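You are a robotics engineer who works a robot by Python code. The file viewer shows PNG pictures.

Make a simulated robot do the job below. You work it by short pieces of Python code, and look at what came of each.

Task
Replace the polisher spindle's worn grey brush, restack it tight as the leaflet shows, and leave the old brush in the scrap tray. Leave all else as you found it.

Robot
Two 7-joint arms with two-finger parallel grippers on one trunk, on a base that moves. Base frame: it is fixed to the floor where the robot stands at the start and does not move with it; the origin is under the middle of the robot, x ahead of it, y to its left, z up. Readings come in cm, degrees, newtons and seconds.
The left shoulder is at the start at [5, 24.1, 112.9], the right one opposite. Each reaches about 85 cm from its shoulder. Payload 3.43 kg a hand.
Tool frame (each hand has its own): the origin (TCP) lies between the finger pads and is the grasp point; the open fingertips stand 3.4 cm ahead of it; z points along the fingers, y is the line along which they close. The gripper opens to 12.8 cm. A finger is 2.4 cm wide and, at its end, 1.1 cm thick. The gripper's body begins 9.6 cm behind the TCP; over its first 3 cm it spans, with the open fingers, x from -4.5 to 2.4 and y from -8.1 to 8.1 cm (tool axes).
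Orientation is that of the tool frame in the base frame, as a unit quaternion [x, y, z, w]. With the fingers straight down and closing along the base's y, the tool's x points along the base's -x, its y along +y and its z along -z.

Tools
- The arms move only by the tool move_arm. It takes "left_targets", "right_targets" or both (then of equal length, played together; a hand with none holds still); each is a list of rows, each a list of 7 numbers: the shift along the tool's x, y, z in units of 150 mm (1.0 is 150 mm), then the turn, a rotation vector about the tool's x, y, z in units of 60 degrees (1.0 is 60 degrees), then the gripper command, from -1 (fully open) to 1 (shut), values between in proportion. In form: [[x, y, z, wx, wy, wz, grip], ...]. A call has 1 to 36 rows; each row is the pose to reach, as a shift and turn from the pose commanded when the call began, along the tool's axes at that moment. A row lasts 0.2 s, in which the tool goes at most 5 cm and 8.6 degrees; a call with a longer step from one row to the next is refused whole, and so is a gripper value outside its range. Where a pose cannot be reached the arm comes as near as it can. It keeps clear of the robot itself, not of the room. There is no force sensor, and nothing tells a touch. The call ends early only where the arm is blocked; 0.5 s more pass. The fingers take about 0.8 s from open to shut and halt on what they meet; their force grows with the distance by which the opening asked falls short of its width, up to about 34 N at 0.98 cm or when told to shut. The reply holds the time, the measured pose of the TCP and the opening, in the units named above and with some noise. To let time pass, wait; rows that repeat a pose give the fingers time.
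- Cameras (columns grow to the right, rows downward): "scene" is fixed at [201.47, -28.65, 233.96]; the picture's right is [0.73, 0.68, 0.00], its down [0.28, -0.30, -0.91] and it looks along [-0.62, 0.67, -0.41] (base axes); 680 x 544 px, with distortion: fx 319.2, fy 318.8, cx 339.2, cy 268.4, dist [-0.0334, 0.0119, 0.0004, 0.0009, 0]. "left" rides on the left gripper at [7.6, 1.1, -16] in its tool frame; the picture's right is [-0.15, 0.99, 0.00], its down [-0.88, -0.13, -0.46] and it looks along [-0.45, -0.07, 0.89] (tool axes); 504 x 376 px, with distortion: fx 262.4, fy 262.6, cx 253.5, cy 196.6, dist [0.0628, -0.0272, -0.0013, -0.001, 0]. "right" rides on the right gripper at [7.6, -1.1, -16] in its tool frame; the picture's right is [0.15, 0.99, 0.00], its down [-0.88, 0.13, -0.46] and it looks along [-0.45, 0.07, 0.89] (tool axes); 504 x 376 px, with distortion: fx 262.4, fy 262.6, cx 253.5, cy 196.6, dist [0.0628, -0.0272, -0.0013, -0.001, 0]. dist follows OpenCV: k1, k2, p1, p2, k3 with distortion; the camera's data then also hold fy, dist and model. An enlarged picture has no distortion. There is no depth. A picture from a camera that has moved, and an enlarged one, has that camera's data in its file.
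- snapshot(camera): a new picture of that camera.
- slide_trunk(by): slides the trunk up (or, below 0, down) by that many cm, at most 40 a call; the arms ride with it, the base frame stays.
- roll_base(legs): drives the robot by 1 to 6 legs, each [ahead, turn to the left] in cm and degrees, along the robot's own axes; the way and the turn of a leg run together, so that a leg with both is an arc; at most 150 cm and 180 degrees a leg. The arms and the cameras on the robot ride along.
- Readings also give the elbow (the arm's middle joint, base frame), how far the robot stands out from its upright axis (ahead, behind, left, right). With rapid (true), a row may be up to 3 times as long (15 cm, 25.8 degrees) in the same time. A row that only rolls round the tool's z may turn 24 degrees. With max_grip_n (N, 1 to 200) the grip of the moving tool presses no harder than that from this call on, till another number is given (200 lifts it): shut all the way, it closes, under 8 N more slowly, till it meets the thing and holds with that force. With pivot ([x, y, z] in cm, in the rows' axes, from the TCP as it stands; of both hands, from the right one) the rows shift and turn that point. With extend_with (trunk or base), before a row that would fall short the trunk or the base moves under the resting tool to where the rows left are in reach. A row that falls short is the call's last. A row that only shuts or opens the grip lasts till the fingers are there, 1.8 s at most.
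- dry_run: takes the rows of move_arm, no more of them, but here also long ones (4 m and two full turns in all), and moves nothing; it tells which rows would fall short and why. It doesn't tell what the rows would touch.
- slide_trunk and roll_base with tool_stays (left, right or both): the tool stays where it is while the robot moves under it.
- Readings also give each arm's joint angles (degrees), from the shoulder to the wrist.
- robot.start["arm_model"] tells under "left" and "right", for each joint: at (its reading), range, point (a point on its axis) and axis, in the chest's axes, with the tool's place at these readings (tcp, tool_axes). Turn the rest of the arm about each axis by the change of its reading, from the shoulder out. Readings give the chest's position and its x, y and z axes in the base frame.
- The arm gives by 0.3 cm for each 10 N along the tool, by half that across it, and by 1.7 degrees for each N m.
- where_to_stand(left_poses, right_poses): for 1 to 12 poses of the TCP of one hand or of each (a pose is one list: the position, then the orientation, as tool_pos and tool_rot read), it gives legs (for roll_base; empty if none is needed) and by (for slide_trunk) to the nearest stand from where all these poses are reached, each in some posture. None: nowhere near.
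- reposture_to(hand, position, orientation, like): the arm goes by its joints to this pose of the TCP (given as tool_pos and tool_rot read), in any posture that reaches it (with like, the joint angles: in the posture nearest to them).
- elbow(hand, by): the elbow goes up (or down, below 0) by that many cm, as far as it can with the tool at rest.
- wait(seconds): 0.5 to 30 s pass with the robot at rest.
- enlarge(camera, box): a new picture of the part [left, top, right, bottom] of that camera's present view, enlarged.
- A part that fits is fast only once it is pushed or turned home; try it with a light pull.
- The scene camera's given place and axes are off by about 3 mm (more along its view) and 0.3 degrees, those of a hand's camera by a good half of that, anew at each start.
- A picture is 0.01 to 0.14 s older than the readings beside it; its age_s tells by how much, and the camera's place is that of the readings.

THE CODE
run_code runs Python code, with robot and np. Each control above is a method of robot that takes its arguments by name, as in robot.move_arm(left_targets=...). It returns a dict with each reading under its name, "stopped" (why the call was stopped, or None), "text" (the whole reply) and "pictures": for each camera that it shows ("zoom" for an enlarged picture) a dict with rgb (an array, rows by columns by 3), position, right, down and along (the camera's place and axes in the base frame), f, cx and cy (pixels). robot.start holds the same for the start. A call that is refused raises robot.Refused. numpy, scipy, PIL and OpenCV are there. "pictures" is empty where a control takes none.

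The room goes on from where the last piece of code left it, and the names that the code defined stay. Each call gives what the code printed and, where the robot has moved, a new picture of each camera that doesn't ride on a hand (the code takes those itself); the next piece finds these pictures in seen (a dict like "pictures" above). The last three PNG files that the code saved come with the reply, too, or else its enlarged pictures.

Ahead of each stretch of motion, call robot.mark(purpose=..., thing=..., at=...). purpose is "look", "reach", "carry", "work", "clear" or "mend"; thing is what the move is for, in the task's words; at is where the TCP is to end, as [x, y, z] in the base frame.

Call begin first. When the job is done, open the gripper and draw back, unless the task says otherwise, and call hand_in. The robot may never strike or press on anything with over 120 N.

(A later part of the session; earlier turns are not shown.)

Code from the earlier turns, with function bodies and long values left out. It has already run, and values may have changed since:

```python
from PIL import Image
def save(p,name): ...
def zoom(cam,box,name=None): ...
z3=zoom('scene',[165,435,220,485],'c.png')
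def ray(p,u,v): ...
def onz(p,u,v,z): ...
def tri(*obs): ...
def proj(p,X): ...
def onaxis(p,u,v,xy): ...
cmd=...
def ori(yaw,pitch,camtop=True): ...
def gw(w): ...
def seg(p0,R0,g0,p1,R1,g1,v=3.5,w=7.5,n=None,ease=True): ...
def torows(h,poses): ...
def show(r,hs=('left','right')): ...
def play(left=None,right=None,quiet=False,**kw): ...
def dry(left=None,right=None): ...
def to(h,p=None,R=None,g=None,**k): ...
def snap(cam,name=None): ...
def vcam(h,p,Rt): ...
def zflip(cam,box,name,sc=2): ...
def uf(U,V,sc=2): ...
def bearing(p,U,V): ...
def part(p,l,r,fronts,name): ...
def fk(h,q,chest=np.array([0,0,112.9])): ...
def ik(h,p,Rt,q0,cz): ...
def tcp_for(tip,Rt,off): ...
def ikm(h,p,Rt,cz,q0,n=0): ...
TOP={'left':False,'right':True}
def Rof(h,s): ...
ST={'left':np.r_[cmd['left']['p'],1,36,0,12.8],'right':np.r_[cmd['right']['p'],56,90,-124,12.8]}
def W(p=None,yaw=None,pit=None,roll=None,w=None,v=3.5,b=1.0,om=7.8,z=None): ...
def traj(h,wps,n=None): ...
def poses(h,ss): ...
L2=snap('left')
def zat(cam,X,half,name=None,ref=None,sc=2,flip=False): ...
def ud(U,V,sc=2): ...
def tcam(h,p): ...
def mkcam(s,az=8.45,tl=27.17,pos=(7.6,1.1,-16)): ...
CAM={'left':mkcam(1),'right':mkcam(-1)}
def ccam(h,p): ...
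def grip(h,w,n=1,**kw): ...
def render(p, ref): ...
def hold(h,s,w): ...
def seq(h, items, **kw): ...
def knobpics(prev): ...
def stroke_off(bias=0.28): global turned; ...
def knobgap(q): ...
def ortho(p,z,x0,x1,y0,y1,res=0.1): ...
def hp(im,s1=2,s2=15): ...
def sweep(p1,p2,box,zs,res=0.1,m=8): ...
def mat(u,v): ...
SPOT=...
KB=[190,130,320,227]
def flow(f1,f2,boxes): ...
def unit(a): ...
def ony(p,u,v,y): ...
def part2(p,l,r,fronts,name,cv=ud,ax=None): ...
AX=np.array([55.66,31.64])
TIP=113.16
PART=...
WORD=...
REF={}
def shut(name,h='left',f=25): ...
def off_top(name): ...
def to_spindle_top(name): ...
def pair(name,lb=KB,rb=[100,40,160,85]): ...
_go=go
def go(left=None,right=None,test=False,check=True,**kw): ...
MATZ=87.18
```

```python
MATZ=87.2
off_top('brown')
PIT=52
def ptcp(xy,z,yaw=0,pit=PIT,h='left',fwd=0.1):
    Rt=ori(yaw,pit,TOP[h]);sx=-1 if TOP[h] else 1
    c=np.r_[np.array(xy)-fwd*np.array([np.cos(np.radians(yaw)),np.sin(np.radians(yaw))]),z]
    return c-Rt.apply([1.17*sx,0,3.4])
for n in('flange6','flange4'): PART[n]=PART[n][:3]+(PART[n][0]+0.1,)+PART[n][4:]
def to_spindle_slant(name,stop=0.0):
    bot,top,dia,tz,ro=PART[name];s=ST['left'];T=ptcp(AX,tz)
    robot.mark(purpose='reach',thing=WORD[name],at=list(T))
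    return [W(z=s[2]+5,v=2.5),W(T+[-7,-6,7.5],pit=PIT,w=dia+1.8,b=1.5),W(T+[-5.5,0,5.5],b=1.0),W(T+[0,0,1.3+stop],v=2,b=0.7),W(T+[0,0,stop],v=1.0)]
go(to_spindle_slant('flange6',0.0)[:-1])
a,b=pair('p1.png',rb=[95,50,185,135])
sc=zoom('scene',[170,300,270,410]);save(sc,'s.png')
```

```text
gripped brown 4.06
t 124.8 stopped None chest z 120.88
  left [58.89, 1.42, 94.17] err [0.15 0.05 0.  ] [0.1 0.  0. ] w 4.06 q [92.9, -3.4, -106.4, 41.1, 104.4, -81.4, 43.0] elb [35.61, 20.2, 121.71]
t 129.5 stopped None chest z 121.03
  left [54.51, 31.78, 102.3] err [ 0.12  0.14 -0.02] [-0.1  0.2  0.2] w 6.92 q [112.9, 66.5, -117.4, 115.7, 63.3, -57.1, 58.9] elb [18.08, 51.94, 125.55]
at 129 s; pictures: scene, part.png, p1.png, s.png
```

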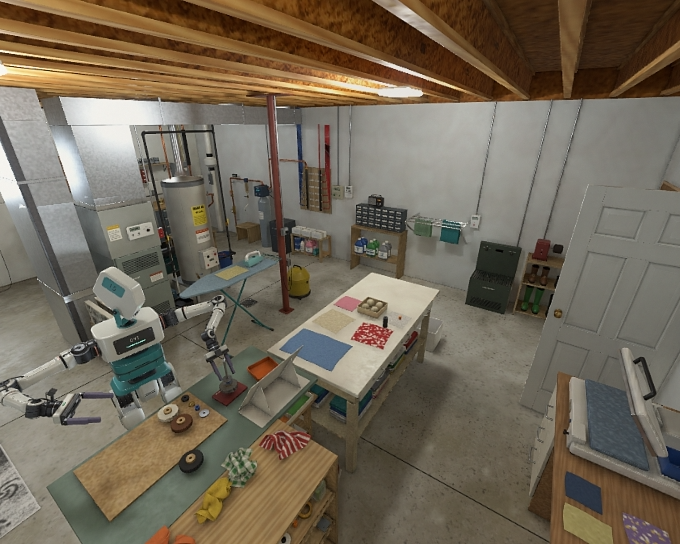

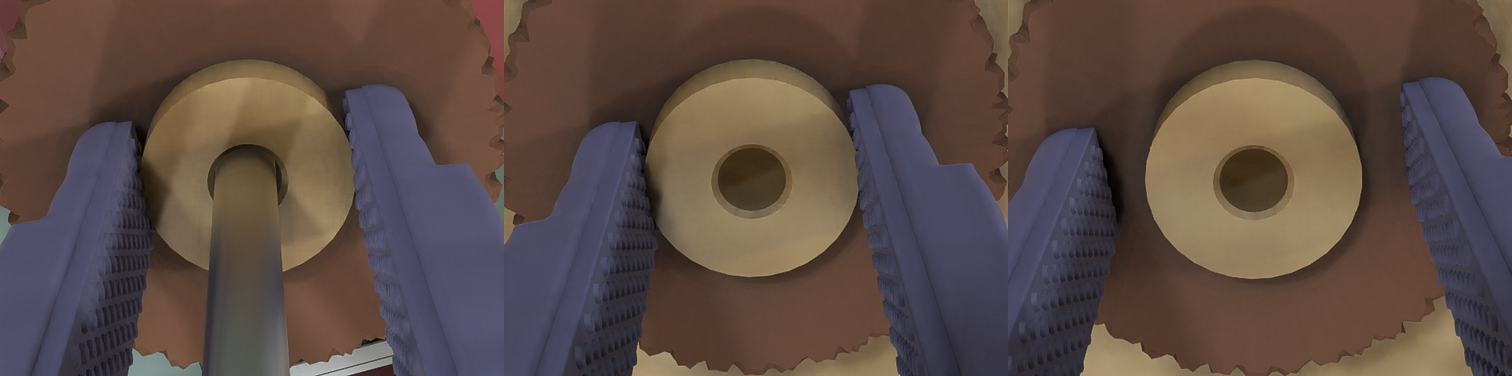

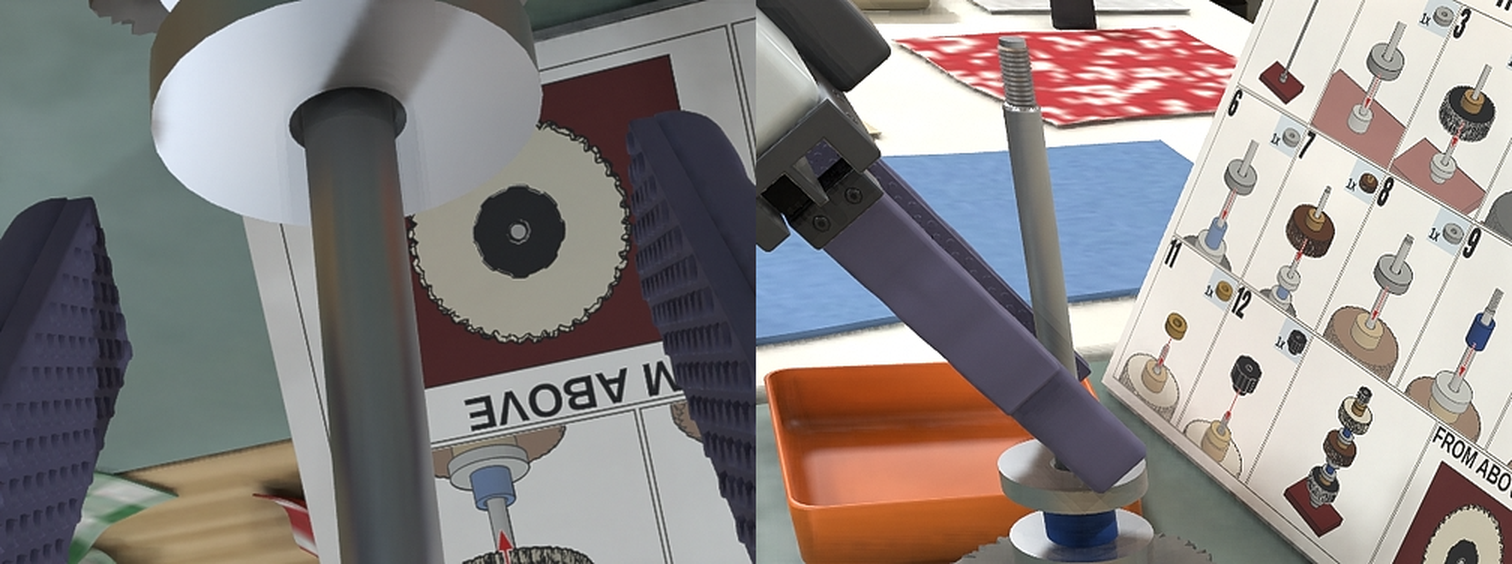

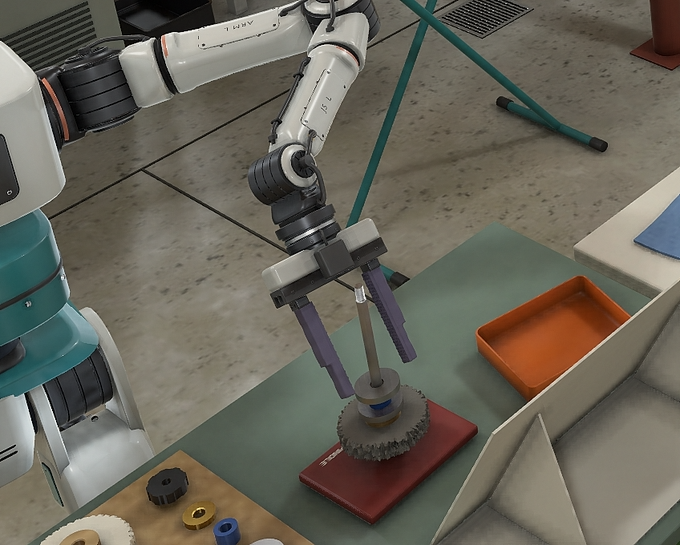

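```python
ac=ccam('left',a);bc=ccam('right',b)
print('flange top centre',onz(ac,*ud(346,115,1.5),98.42).round(2),'dia',np.linalg.norm(onz(ac,*ud(151,125,1.5),98.42)-onz(ac,*ud(542,97,1.5),98.42)))
print('corner',ony(bc,*ud(1103-756,492,1.5),31.64-3.46-1.0).round(2),'expected',(cmd['left']['p']+cmd['left']['R'].apply([1.17,0,3.4])).round(2))
print('tip',ony(bc,*ud(1012-756,40,1.5),31.64).round(2))
part2(bc,(998-756,470),(1147-756,472),[(1072-756,487),(1075-756,513)],'flange6',cv=lambda U,V:ud(U,V,1.5))
```

```text
flange top centre [55.32 31.55 98.42] dia 5.161371304836586
corner [55.58 27.18 99.14] expected [55.56 31.64 98.92]
tip [ 55.47  31.64 113.12]
flange6 dia 5.23 lateral(left+) 0.18 z [98.55, 97.52]
at 129 s; pictures: none, as the robot has not moved
```

```python
SO=np.array([-0.1,-0.08,-0.12])
def Tsp(name): return ptcp(AX,PART[name][3])+SO
def Tmat(name):
    T=Tsp(name);return T+np.r_[SPOT[name]-AX,MATZ-PART[name][0]]
def off_slant(name):
    bot,top,dia,tz,ro=PART[name];T=Tsp(name);E=Tmat(name);d=np.r_[unit(SPOT[name]-AX),0]
    shut(name);REF[name]=dict(on=zoom('left',KB))
    robot.mark(purpose='carry',thing=WORD[name],at=list(E))
    zc=T[2]+TIP-bot
    go([W(z=T[2]+0.8,v=0.7,b=0.5),W(z=zc+0.7,v=1.8,b=0.4),W(z=zc+3.0,v=1.8,b=0.7),W(np.r_[T[:2],zc+2.6]+10*unit(d*[0.3,1,0]),b=1.2),W(E+[0,0,12],b=1.5),W(E+[0,0,1.5],b=0.7),W(E+[0,0,-0.03],v=0.8)])
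    REF[name]['held']=zoom('left',KB)
    robot.mark(purpose='clear',thing=WORD[name],at=list(E))
    grip('left',dia+1.8,quiet=True);REF[name]['free']=zoom('left',KB)
    Image.fromarray(np.hstack([REF[name][k]['rgb'] for k in('on','held','free')])).save('part.png')
def to_spindle_slant(name):
    bot,top,dia,tz,ro=PART[name];s=ST['left'];T=Tsp(name)
    robot.mark(purpose='reach',thing=WORD[name],at=list(T))
    go([W(s[:3]+[-1.5,0,5],v=2.5),W([T[0]-6.5,T[1]-7,104.5],w=dia+1.8,b=1.5),W([T[0]-5.5,T[1],max(T[2]+4.5,103)],b=1.0),W(T+[0,0,1.3],v=2,b=0.7),W(T,v=1.0)])
# clearance of the hand to the spindle along planned paths
def hand_pts(s,h='left'):
    Rt=Rof(h,s);w=max(s[6],2.4)/2;P=[]
    for z in np.arange(-9.6,3.5,1.0):
        for x in(-1.2,0,1.2):
            for y in(w,w+1.1+max(0,-z)*0.1): P+=[[x,y,z],[x,-y,z]]
    for z in(-9.6,-12.6,-15):
        for x in(-4.5,-1,2.4):
            for y in np.arange(-8.1,8.2,0.9): P.append([x,y,z])
    for z in(-13,-18):
        for x in(5,10):
            for y in(-3,0,4): P.append([x,y*(1 if h=='left' else -1),z])
    return Rt.apply(np.array(P))+s[:3]
def clear_spindle(h,ss):
    m=[]
    for s in ss:
        P=hand_pts(s,h);dr=np.linalg.norm(P[:,:2]-AX,axis=1)-0.6;dz=np.maximum(P[:,2]-TIP,0);m.append(np.hypot(np.maximum(dr,0),dz).min())
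    return np.round(m,1)
go([W(Tsp('flange6'),v=1.0)],quiet=True)
off_slant('flange6')
s=ST['left'];T=Tsp('spacer5')
print(clear_spindle('left',traj('left',[W(s[:3]+[-1.5,0,5],v=2.5),W([T[0]-6.5,T[1]-7,104.5],w=4.4,b=1.5),W([T[0]-5.5,T[1],max(T[2]+4.5,103)],b=1.0),W(T+[0,0,1.3],v=2,b=0.7),W(T,v=1.0)])))
sc=zoom('scene',[150,350,250,440]);save(sc,'s.png')
```

```text
gripped flange6 4.99
t 137.3 stopped None chest z 120.73
  left [66.01, 14.52, 90.56] err [0.14 0.18 0.01] [ 0.1 -0.3 -0.2] w 4.99 q [94.4, 24.3, -118.8, 81.5, 56.1, -47.9, 78.8] elb [34.07, 35.29, 122.01]
[8.6 8.6 7.9 6.4 4.8 3.9 5.1 5.  4.5 3.7 3.1 2.2 1.5 1.5 1.5 1.5]
at 138 s; pictures: scene, part.png, s.png
```

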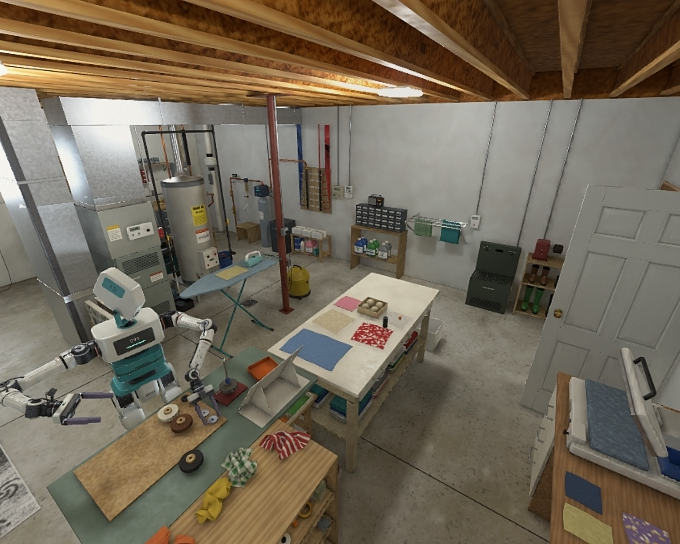

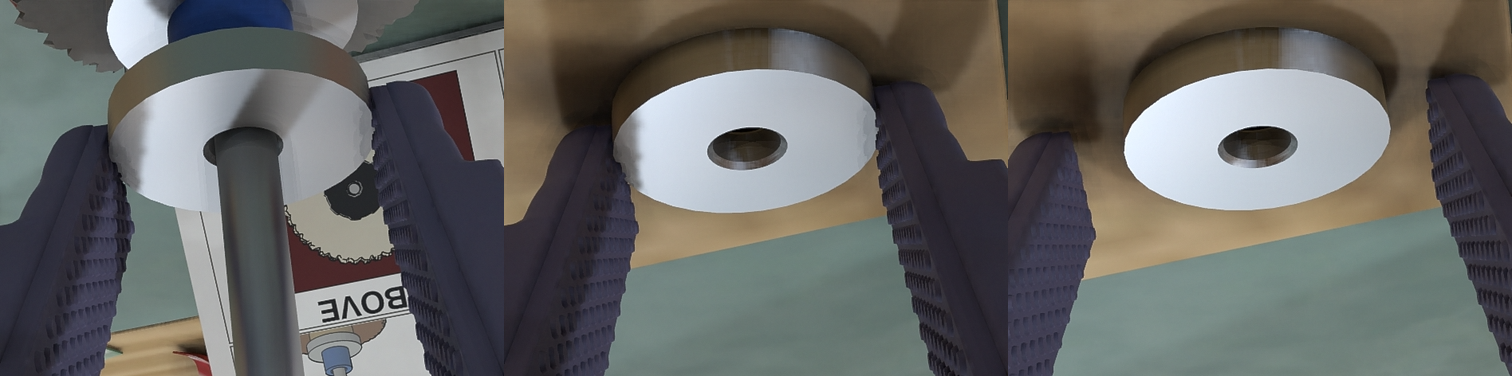

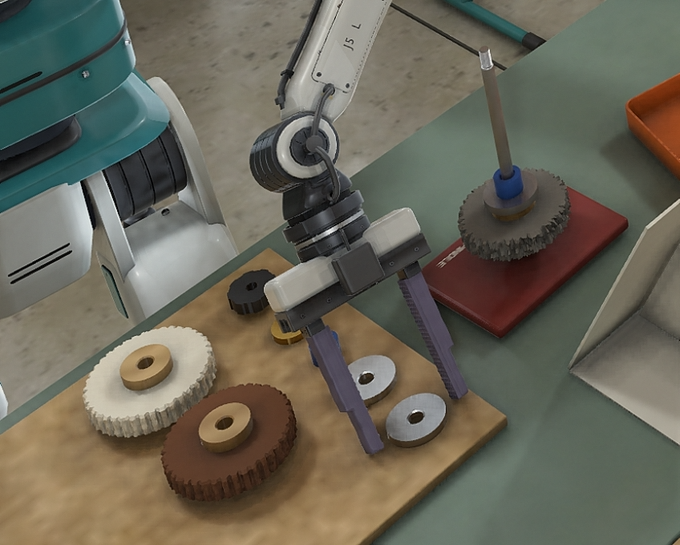

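```python
def to_spindle_slant(name):
    bot,top,dia,tz,ro=PART[name];s=ST['left'];T=Tsp(name)
    robot.mark(purpose='reach',thing=WORD[name],at=list(T))
    go([W(s[:3]+[-1.5,0,5],v=2.5),W([T[0]-7.5,T[1]-7.5,104.5],w=dia+1.8,b=1.5),W([T[0]-6,T[1],max(T[2]+4.5,103)],b=1.0),W(T+[0,0,1.3],v=2,b=0.7),W(T,v=1.0)])
to_spindle_slant('spacer5')
off_slant('spacer5');Image.open('part.png').save('part0.png')
to_spindle_slant('flange4')
off_slant('flange4')
sc=zoom('scene',[150,340,290,452]);save(sc,'s.png')
```

```text
t 142.0 stopped None chest z 120.82
  left [54.4, 31.67, 99.01] err [ 0.11  0.11 -0.07] [-0.2 -0.2  0.2] w 4.43 q [111.3, 65.5, -121.6, 115.7, 58.0, -53.0, 63.5] elb [18.67, 51.36, 125.24]
gripped spacer5 2.4
t 150.2 stopped None chest z 120.64
  left [67.25, 6.55, 90.96] err [0.09 0.11 0.29] [ 0.1 -0.2  0.1] w 2.4 q [93.5, 10.6, -118.7, 70.7, 61.4, -50.1, 79.9] elb [36.04, 28.25, 121.53]
t 154.8 stopped None chest z 121.06
  left [54.4, 31.74, 97.94] err [ 0.11  0.18 -0.1 ] [ 0.  -0.2 -0.1] w 6.96 q [108.6, 65.9, -120.9, 115.6, 55.6, -52.1, 64.0] elb [18.81, 51.89, 124.6]
gripped flange4 5.0
t 163.3 stopped None chest z 121.15
  left [68.66, -1.49, 90.72] err [ 0.2  -0.04  0.17] [ 0.  -0.3 -0.1] w 4.97 q [89.0, -4.3, -117.1, 52.0, 66.8, -50.6, 74.3] elb [36.05, 20.18, 119.8]
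at 164 s; pictures: scene, part0.png, part.png, s.png
```

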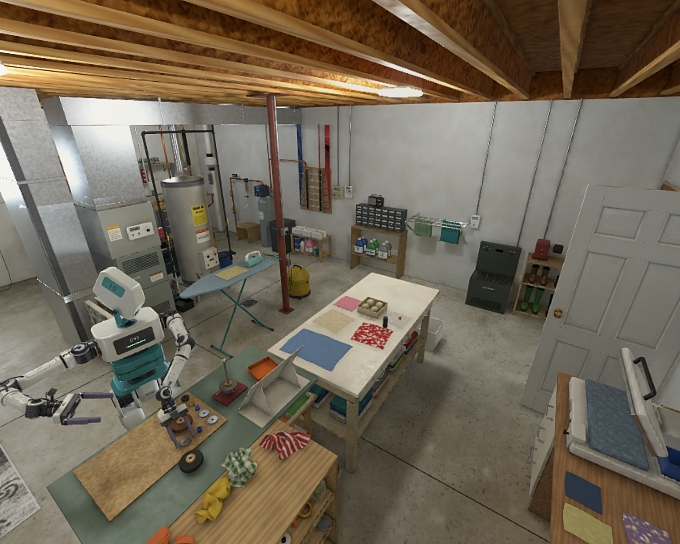

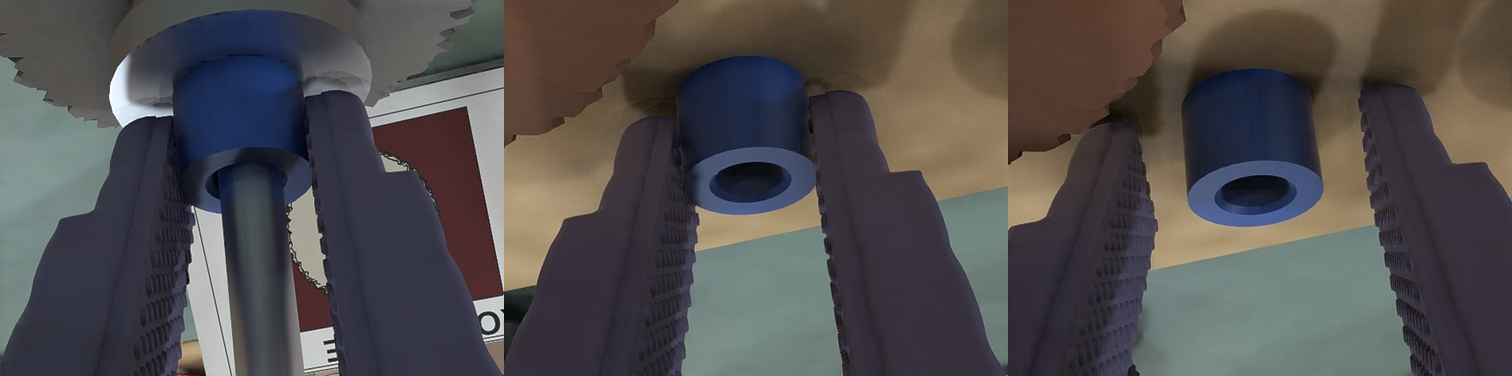

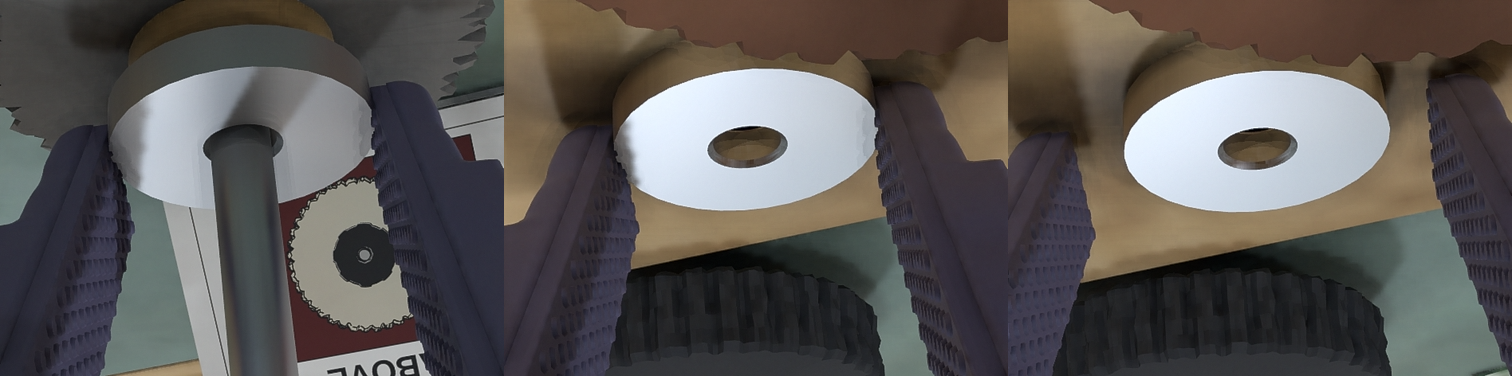

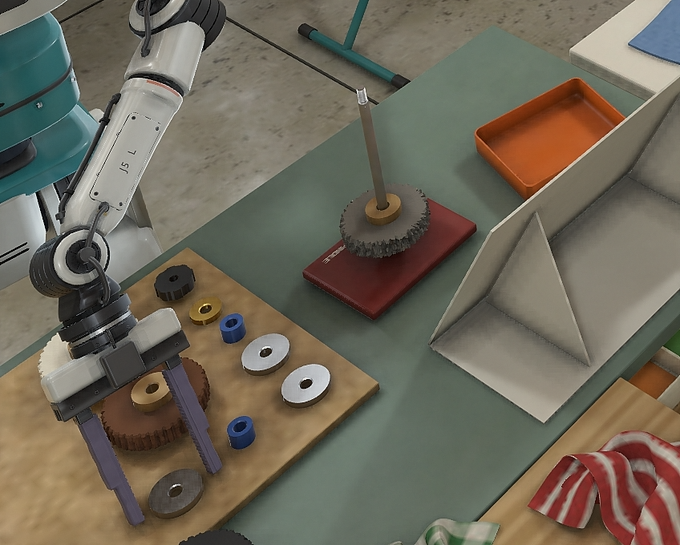

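```python
NB=np.array([81.8,-4.2])
nl=zat('left',[*NB,90.5],70,'a.png',flip=True);nr=zat('right',[*NB,89.5],32,'b.png')
st=zoom('scene',[235,345,295,393]);save(st,'c.png')
for uv in [(38,82),(152,79),(166,168),(67,167)]: print(onz(L2,*uv,89.2).round(1))
```

```text
[62.3 65.  89.2]
[61.7 47.3 89.2]
[46.8 48.6 89.2]
[48.2 66.3 89.2]
at 164 s; pictures: a.png, b.png, c.png
```

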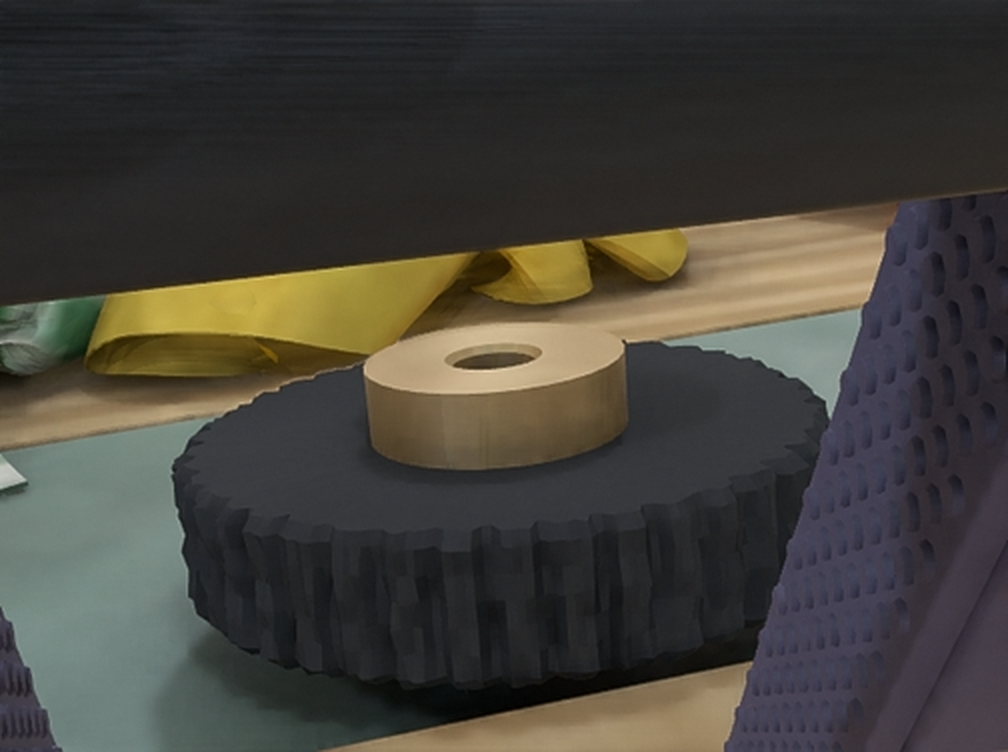

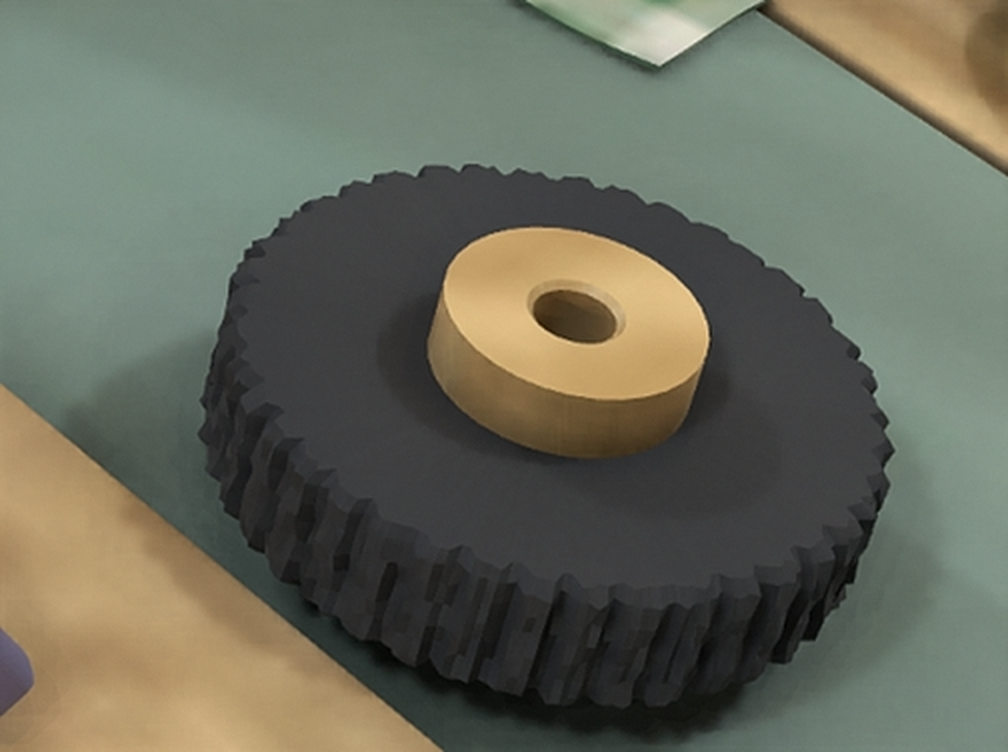

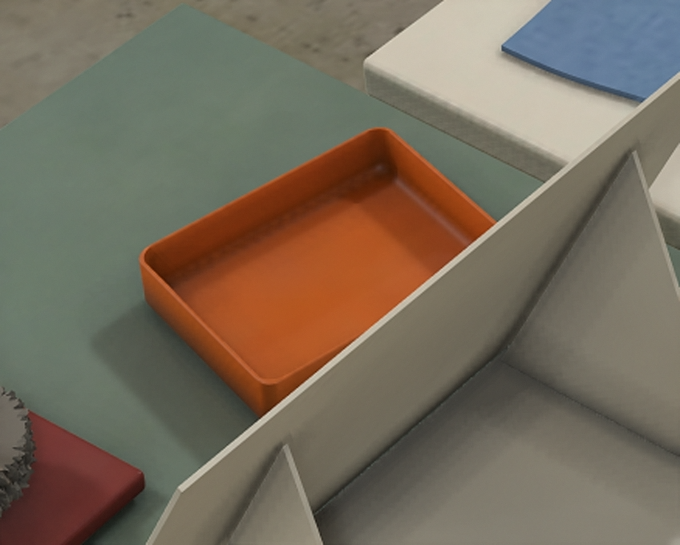

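```python
nlc=ccam('left',nl);nrc=ccam('right',nr)
print(tri((nlc,*uf(495,357)),(nrc,*ud(577,313))),tri((nlc,*uf(495,357)),(z3,318,248)),tri((nrc,*ud(577,313)),(z3,318,248)))
part2(nlc,(366,400),(627,375),[(490,394),(497,469)],'new hub',cv=uf,ax=np.array([82.6,-4.4]))
print('tray rim',tri((L2,166,168),(st,141,257)),tri((L2,67,167),(st,382,127)),tri((L2,152,79),(st,268,384)))
print('tray floor',onaxis(st,392,178,onz(st,384,130,89.8)[:2]))
```

```text
(array([82.56, -4.2 , 90.54]), [0.04, 0.04]) (array([82.59, -4.3 , 90.49]), [0.08, 0.08]) (array([82.57, -4.3 , 90.56]), [0.11, 0.11])
new hub dia 4.26 lateral(left+) 0.2 z [90.49, 89.29]
tray rim (array([46.63, 49.23, 88.62]), [0.38, 0.38]) (array([48.49, 65.57, 89.76]), [0.24, 0.24]) (array([61.77, 47.67, 89.67]), [0.55, 0.55])
tray floor [49.11 65.31 86.07]
at 164 s; pictures: none, as the robot has not moved
```

```python
PART['grey']=(90.08,94.66,4.15,93.6,5.35)
to_spindle_slant('grey')
shut('grey',f=30);REF['grey']=dict(on=zoom('left',KB))
T=Tsp('grey');TR=np.array([54.6,57.0]);E=T+np.r_[TR-AX,86.3-90.08];zc=T[2]+TIP-90.08
robot.mark(purpose='carry',thing='worn grey brush',at=list(E))
go([W(z=T[2]+0.8,v=0.7,b=0.5),W(z=zc+0.7,v=1.8,b=0.4),W(z=zc+3.0,v=1.8,b=0.7),W([T[0],T[1]+12,zc+2.6],b=1.2),W(E+[0,0,15],b=1.5),W(E+[0,0,4.5],b=0.7)])
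REF['grey']['held']=zoom('left',KB)
f=snap('left');sc=zoom('scene',[200,330,300,410])
Image.fromarray(np.hstack([REF['grey']['on']['rgb'],REF['grey']['held']['rgb'],f['rgb']])).save('a.png');save(sc,'s.png')
bare=zoom('right',[95,50,215,170]);save(bare,'b.png')
```

```text
t 168.6 stopped None chest z 121.09
  left [54.32, 31.55, 96.76] err [ 0.03 -0.01 -0.12] [ 0.2 -0.2  0.1] w 5.97 q [107.4, 65.2, -122.0, 115.3, 53.3, -51.0, 66.2] elb [19.26, 51.22, 124.35]
gripped grey 4.05
t 176.0 stopped None chest z 120.89
  left [53.23, 57.22, 97.24] err [ 0.    0.3  -0.36] [ 0.   0.2 -0.1] w 4.05 q [107.5, 85.8, -117.9, 86.0, 92.3, -41.9, -0.5] elb [9.01, 55.23, 121.22]
at 176 s; pictures: scene, a.png, s.png, b.png
```

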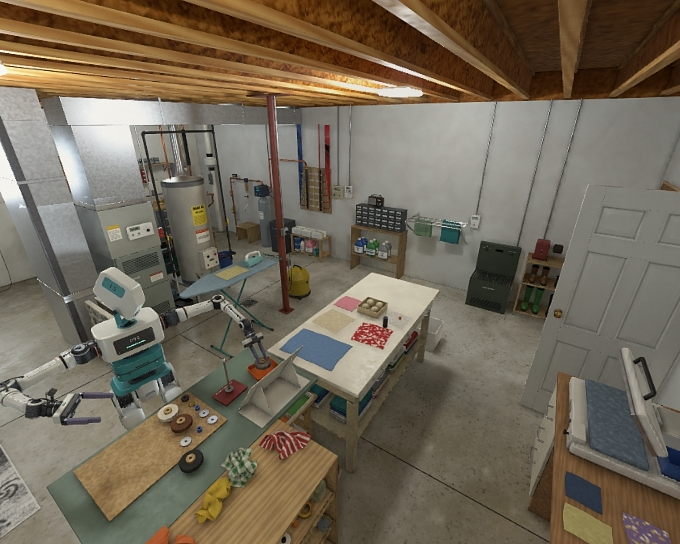

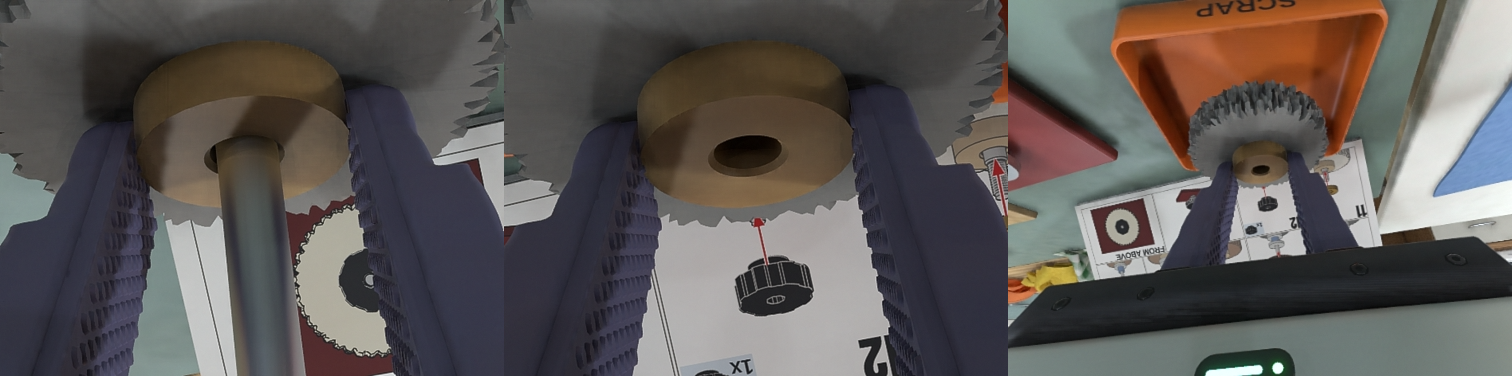

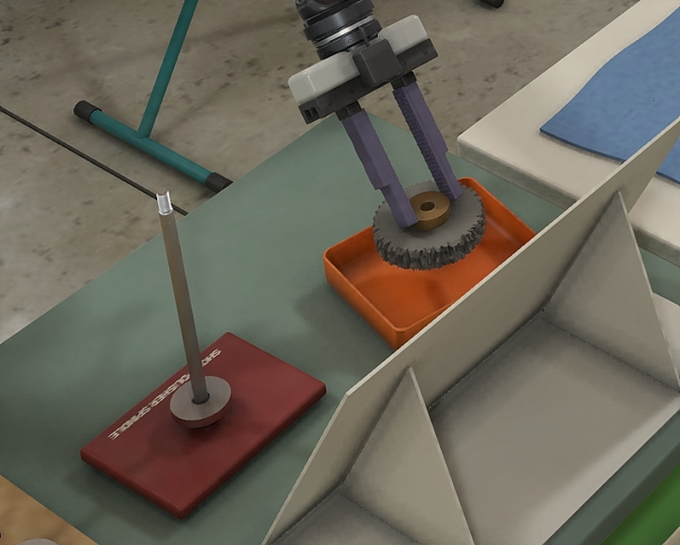

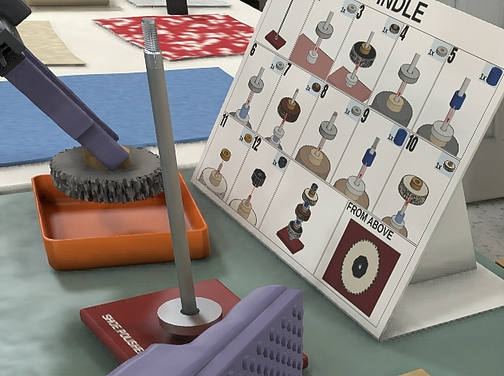

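```python
go([W(E+[0,0,1.2],v=2,b=0.6),W(E+[0,0,0.05],v=0.8)])
g1=zoom('left',KB)
robot.mark(purpose='clear',thing='worn grey brush',at=[45,48,117])
grip('left',6.5,quiet=True)
g2=zoom('left',KB)
Image.fromarray(np.hstack([g1['rgb'],g2['rgb'],snap('left')['rgb']])).save('a.png')
for p,yaw,pit in (([45,48,117],-35,42),([44,47,116],-42,40),([44,46,114],-40,36)):
    c=vcam('left',p,ori(yaw,pit,False));print(c['position'].round(1),proj(c,[[*AX,113.2],[*AX,118],[*AX,94]]).round(0).tolist())
NB=np.array([82.45,-4.22]);RP=35
TN=ptcp(NB,89.45,yaw=20,pit=RP,h='right',fwd=-0.15);print(TN)
wl=[W(E+[-2,0,6],v=2.5),W([44,47,116],yaw=-42,pit=40,w=9)]
wr=[W(TN+[-6,-4,13],yaw=22,pit=RP,w=7,b=2),W(TN+[-0.8,-0.3,3.2],yaw=20)]
go(wl,wr+[W(TN)],test=True)
```

```text
t 177.2 stopped None chest z 120.9
  left [53.35, 57.02, 93.45] err [0.12 0.1  0.3 ] [ 0.2 -0.2  0.1] w 4.05 q [101.7, 83.8, -119.8, 84.2, 93.5, -33.9, -0.7] elb [10.1, 54.65, 121.07]
[ 31.7  58.6 122.1] [[212.0, 206.0], [214.0, 241.0], [203.0, 87.0]]
[ 32.   59.3 120.5] [[239.0, 206.0], [242.0, 241.0], [226.0, 86.0]]
[ 31.4  58.  117.3] [[239.0, 210.0], [243.0, 246.0], [225.0, 81.0]]
[80.60441313 -4.89173868 92.35856778]
{'left': 10, 'right': 15}
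every row is in reach
at 178 s; pictures: scene, a.png
```

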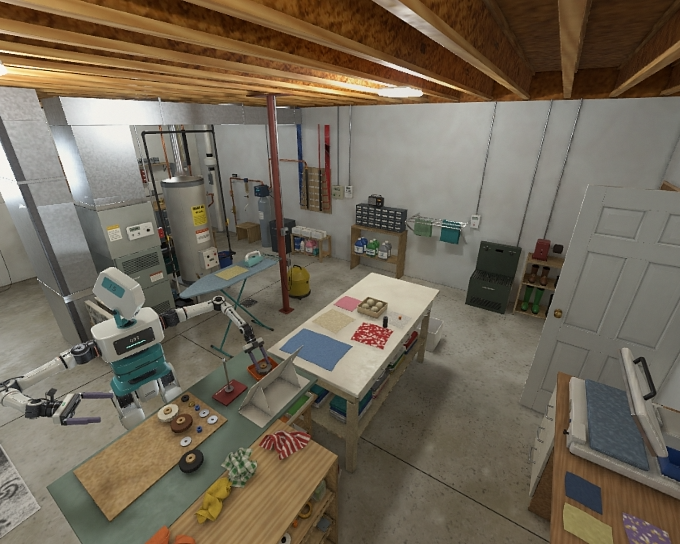

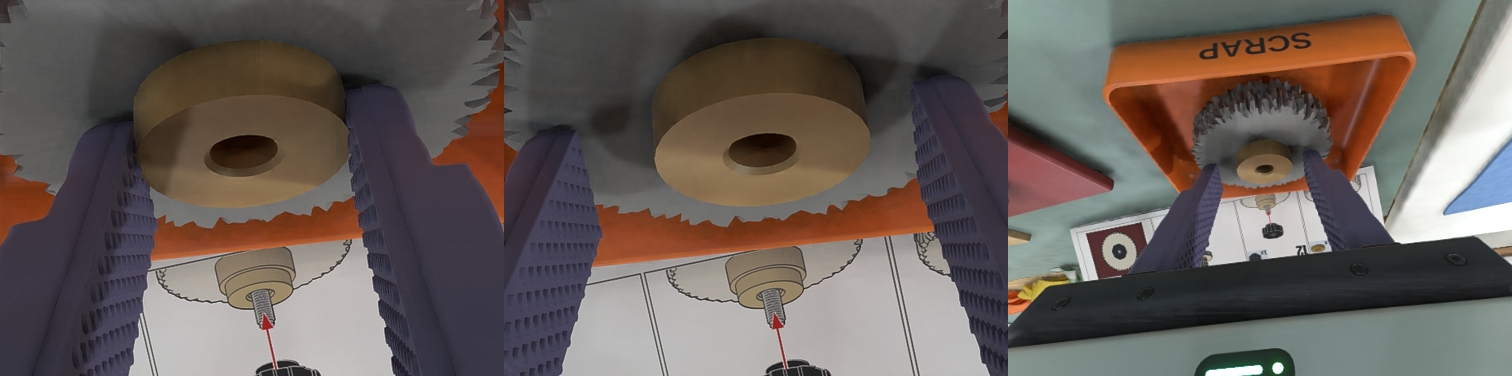

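```python
robot.mark(purpose='reach',thing='new black brush',at=list(TN))
wl=[W(E+[-2,0,6],v=2.5),W([44,47,118],yaw=-42,pit=40,w=7)]
go(wl,wr)
a=zoom('right',[180,130,330,242]);b=zoom('scene',[165,425,225,473]);
Image.fromarray(a['rgb']).resize((1008,752),Image.LANCZOS).save('a.png');save(b,'b.png')
TB=[215,160,265,230]
tipL=zoom('left',TB);save(tipL,'c.png')
```

```text
t 181.6 stopped None chest z 121.21
  left [43.96, 47.15, 118.05] err [-0.04  0.15  0.05] [ 0.2 -0.1  0.1] w 6.97 q [122.4, 96.8, -96.3, 92.9, 121.7, -78.7, -41.7] elb [3.49, 55.2, 120.21]
  right [79.95, -5.28, 95.43] err [ 0.15 -0.09 -0.13] [ 0.3 -0.1  0.1] w 7.01 q [79.1, 6.0, -94.4, 36.2, -112.7, 24.7, 25.2] elb [35.21, -25.58, 115.05]
at 182 s; pictures: scene, a.png, b.png, c.png
```

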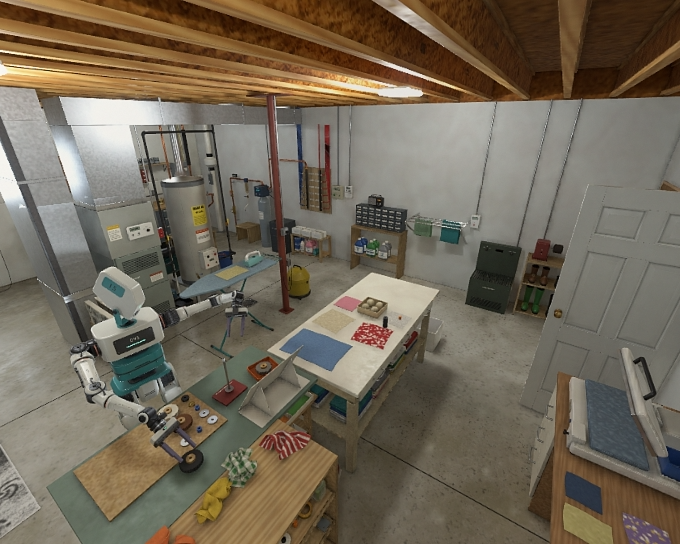

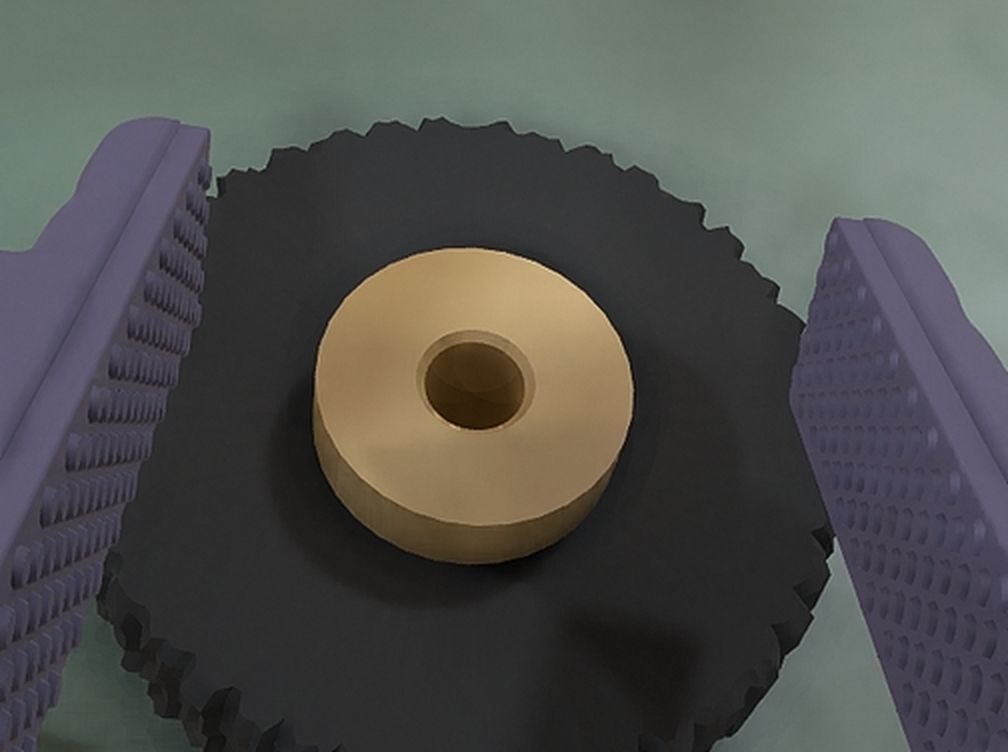

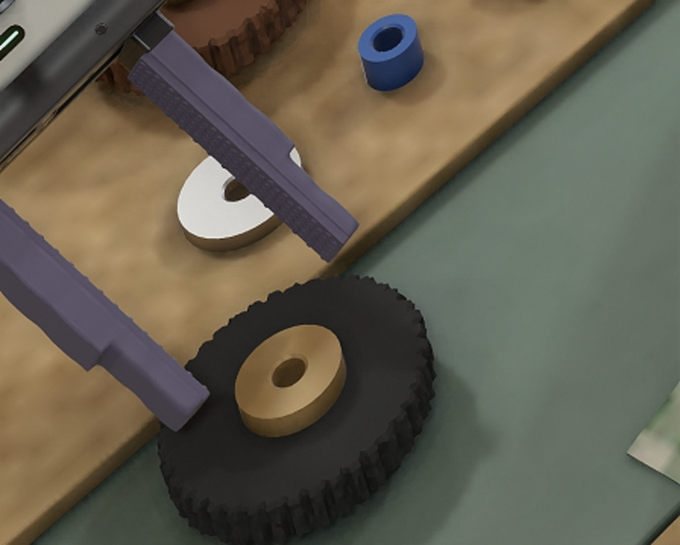

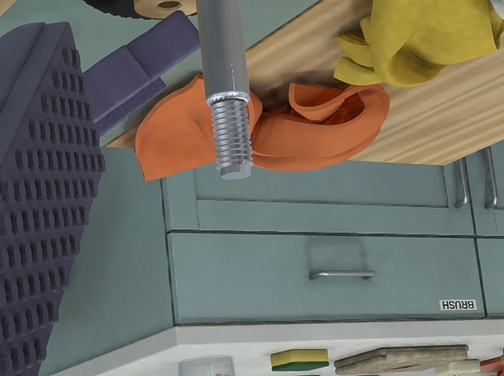

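```python
at=tcam('right',a)
for U,V in [(210,128),(836,219),(791,400)]: print(onz(at,*ud(U,V),3.4).round(2))
ac=ccam('right',a)
def fitcircle(p,pts,z):
    P=np.array([onz(p,u,v,z)[:2] for u,v in pts]);A=np.c_[2*P,np.ones(len(P))];s=np.linalg.lstsq(A,(P**2).sum(1),rcond=None)[0]
    r=np.sqrt(s[2]+s[0]**2+s[1]**2);return s[:2].round(2),round(2*r,3),round(float(np.std(np.linalg.norm(P-s[:2],axis=1))),3)
pts=[ud(*x) for x in[(316,380),(634,398),(468,247),(478,525),(362,284),(585,288),(358,480),(590,485)]]
for z in(90.3,90.5,90.7): print(z,fitcircle(ac,pts,z))
print(tri((ac,*ud(476,381)),(nrc,*ud(577,313))))
```

```text
[ 1.28 -3.39  3.4 ]
[1.26 3.84 3.4 ]
[-1.08  3.84  3.4 ]
90.3 (array([82.92, -4.22]), np.float64(4.323), 0.031)
90.5 (array([82.8 , -4.25]), np.float64(4.282), 0.03)
90.7 (array([82.69, -4.28]), np.float64(4.24), 0.03)
(array([82.64, -4.23, 90.61]), [0.09, 0.09])
at 182 s; pictures: none, as the robot has not moved
```

```python
CAM['right']['position']=np.array([7.6-0.1,-1.1-0.225,-16.0])
ac=ccam('right',a);c,dia,_=fitcircle(ac,pts,90.65);print(c,dia)
NB=c;TN=ptcp(NB,89.52,yaw=20,pit=RP,h='right',fwd=-0.15)
go(right=[W(TN+[0,0,1.2],v=1.5,b=0.6),W(TN,v=0.8)])
RK=[190,130,320,227]
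n0=zoom('right',RK)
PART['new']=(90.08,94.66,4.18,93.6,5.35)
shut('new','right',f=32)
n1=zoom('right',RK)
Image.fromarray(np.hstack([n0['rgb'],n1['rgb']])).resize((1512,564),Image.LANCZOS).save('a.png')
b=zoom('scene',[170,438,215,474]);save(b,'b.png')
```

```text
[82.54 -4.09] 4.233
t 182.8 stopped None chest z 121.21
  right [80.73, -4.87, 92.56] err [ 0.04 -0.11  0.13] [ 0.2 -0.1  0.1] w 7.01 q [74.9, -2.8, -88.2, 18.3, -100.2, 21.3, 3.8] elb [34.97, -20.62, 113.35]
gripped new 4.08
at 184 s; pictures: scene, a.png, b.png
```

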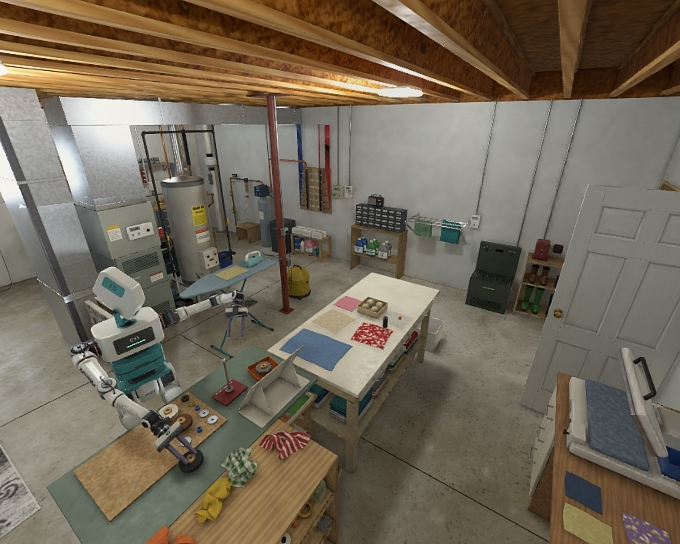

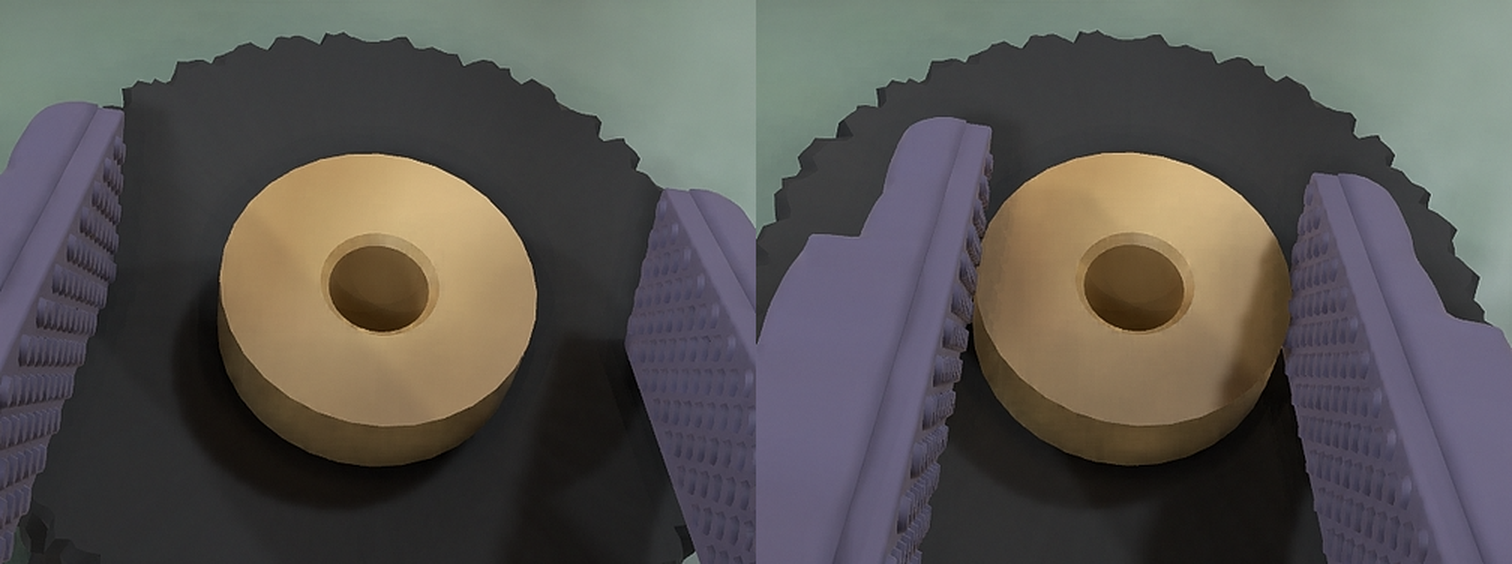

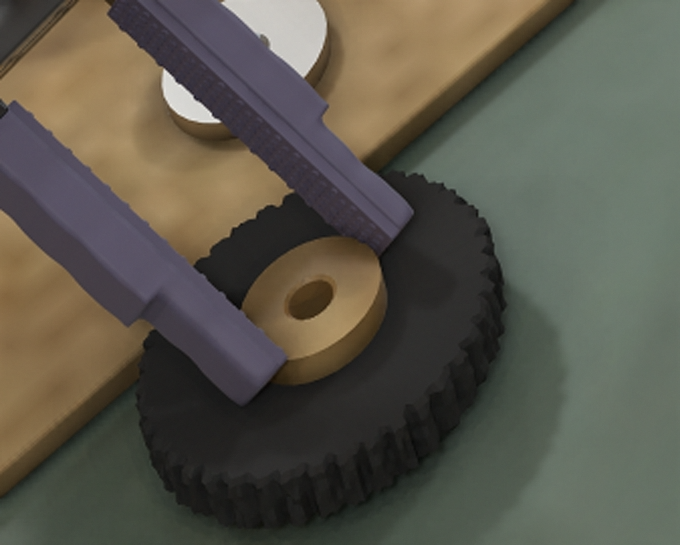

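```python
AXR=AX+[-0.12,0.05];YR=50
def TRn(zb): return ptcp(AXR,zb+3.45,yaw=YR,pit=RP,h='right',fwd=-0.15)
H=TRn(TIP+1.0)
robot.mark(purpose='carry',thing='new black brush',at=list(TRn(90.08)))
wr=[W(TN+[0,0,1.0],v=0.9,b=0.5),W(TN+[-1.5,0,9],v=2.8,b=1.2),W(H+[6,-10,2.2],yaw=YR-5,b=1.5),W(H+[0,0,1.8],yaw=YR,v=2.5,b=0.8),W(H,v=1.0)]
ss=traj('right',wr)
print([(round(float(np.linalg.norm((s[:3]+Rof('right',s).apply([-1.17,0,3.4]))[:2]-AX)),1),round(float((s[:3]+Rof('right',s).apply([-1.17,0,3.4]))[2]-3.45),1)) for s in ss])
go(right=wr)
n2=zoom('right',RK);hl=zoom('left',[185,165,295,247]);hs=zoom('scene',[200,338,246,375])
Image.fromarray(np.hstack([n1['rgb'],n2['rgb']])).save('a.png')
Image.fromarray(hl['rgb'][::-1,::-1]).resize((1008,752),Image.LANCZOS).save('b.png');save(hs,'c.png')
```

```text
[(44.8, 86.5), (44.7, 87.9), (44.4, 90.6), (43.9, 93.3), (42.4, 95.6), (39.9, 97.7), (37.0, 99.6), (34.0, 101.6), (31.1, 103.5), (28.2, 105.5), (25.2, 107.4), (22.3, 109.3), (19.4, 111.3), (16.4, 113.2), (13.6, 114.9), (10.8, 115.9), (8.2, 116.2), (5.7, 116.2), (3.2, 116.1), (0.9, 115.9), (0.1, 115.3), (0.2, 114.5), (0.2, 114.2)]
right hand would fall short: row 21, 22, 23 (row 21: the arm would meet the robot's body; short by 1.0 cm and 0.0 degrees; no clear posture reaches the last pose from here; it does with the base 10.0 cm ahead and 0.0 to the left; it does with the tool turned by [6.0, 7.0, 12.0] degrees about the base axes; with extend_with the robot looks for a place from which the rows are in reach)
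Traceback (most recent call last):
  File "code46", line 9, in <module>
    go(right=wr)
    ~~^^^^^^^^^^
  File "code33", line 12, in go
    if 'every row is in reach' not in t: print(t); raise ValueError('not in reach')
                                                   ^^^^^^^^^^^^^^^^^^^^^^^^^^^^^^^^
ValueError: not in reach
at 184 s; pictures: scene
```

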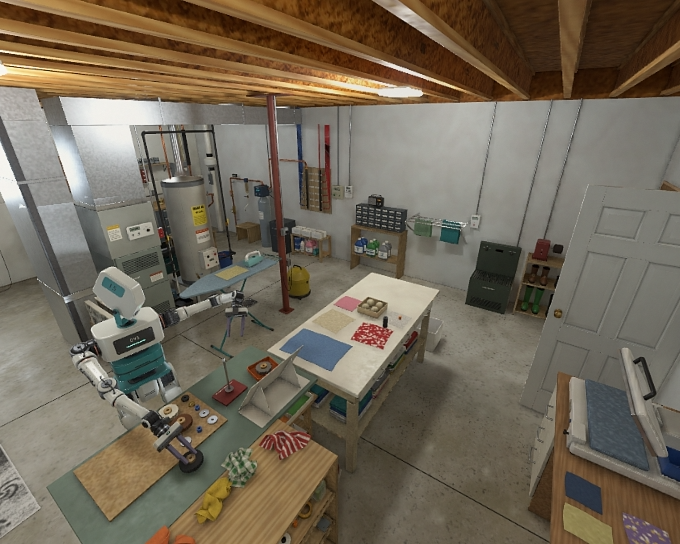

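```python
def carry_new():
    H=TRn(TIP+1.0)
    return [W(TN+[0,0,1.0],v=0.9,b=0.5),W(TN+[-1.5,0,9],v=2.8,b=1.2),W(H+[6,-10,2.2],yaw=YR-7,b=1.5),W(H+[0,0,1.8],yaw=YR,v=2.5,b=0.8),W(H,v=1.0)]
for YR in (60,68,76,84):
    print(YR);go(right=carry_new()+[W(TRn(90.0),v=2.5)],test=True)
    print(ikm('right',TRn(114),ori(YR,RP),121,np.array([80,0,-90,50,-110,40,30.])),ikm('right',TRn(90),ori(YR,RP),121,np.array([80,0,-90,50,-110,40,30.])))
```

```text
60
{'right': 33}
every row is in reach
(array([106., -15., -87.,  54., -89.,  44.,  15.]), 0.0, array([ 33., -14., 129.])) (array([  76.,  -15.,  -92.,   56., -121.,   30.,   23.]), 0.0, array([ 34., -14., 114.]))
68
{'right': 33}
every row is in reach
(array([104., -15., -85.,  49., -77.,  45.,  -4.]), 0.0, array([ 33., -14., 128.])) (array([  75.,  -15.,  -89.,   51., -100.,   29.,   -5.]), 0.0, array([ 34., -14., 113.]))
76
{'right': 33}
right hand would fall short: row 20, 21, 22 (row 20: the arm would meet the robot's body; short by 0.4 cm and 0.0 degrees; another posture of the arm reaches the last pose; with extend_with the robot looks for a place from which the rows are in reach)
(array([103., -18., -84.,  39., -64.,  49., -24.]), 0.0, array([ 33., -13., 128.])) (array([ 74., -17., -86.,  41., -80.,  34., -33.]), 0.0, array([ 33., -13., 113.]))
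84
{'right': 33}
right hand would fall short: row 19, 20, 21, 22, 23, 24, 25, 26, 27, 28, 29, 30, 31, 32, 33 (row 19: the arm would meet the robot's body; short by 2.3 cm and 1.0 degrees; no clear posture reaches the last pose from here; it does with the base 10.0 cm ahead and 0.0 to the left; it does with the tool turned by [-1.0, -9.0, -12.0] degrees about the base axes; with extend_with the robot looks for a place from which the rows are in reach)
(array([105., -22., -90.,  26., -44.,  56., -43.]), 0.38, array([ 32., -11., 128.])) (array([ 77., -22., -90.,  26., -55.,  41., -59.]), 0.14, array([ 32., -11., 115.]))
at 184 s; pictures: scene
```

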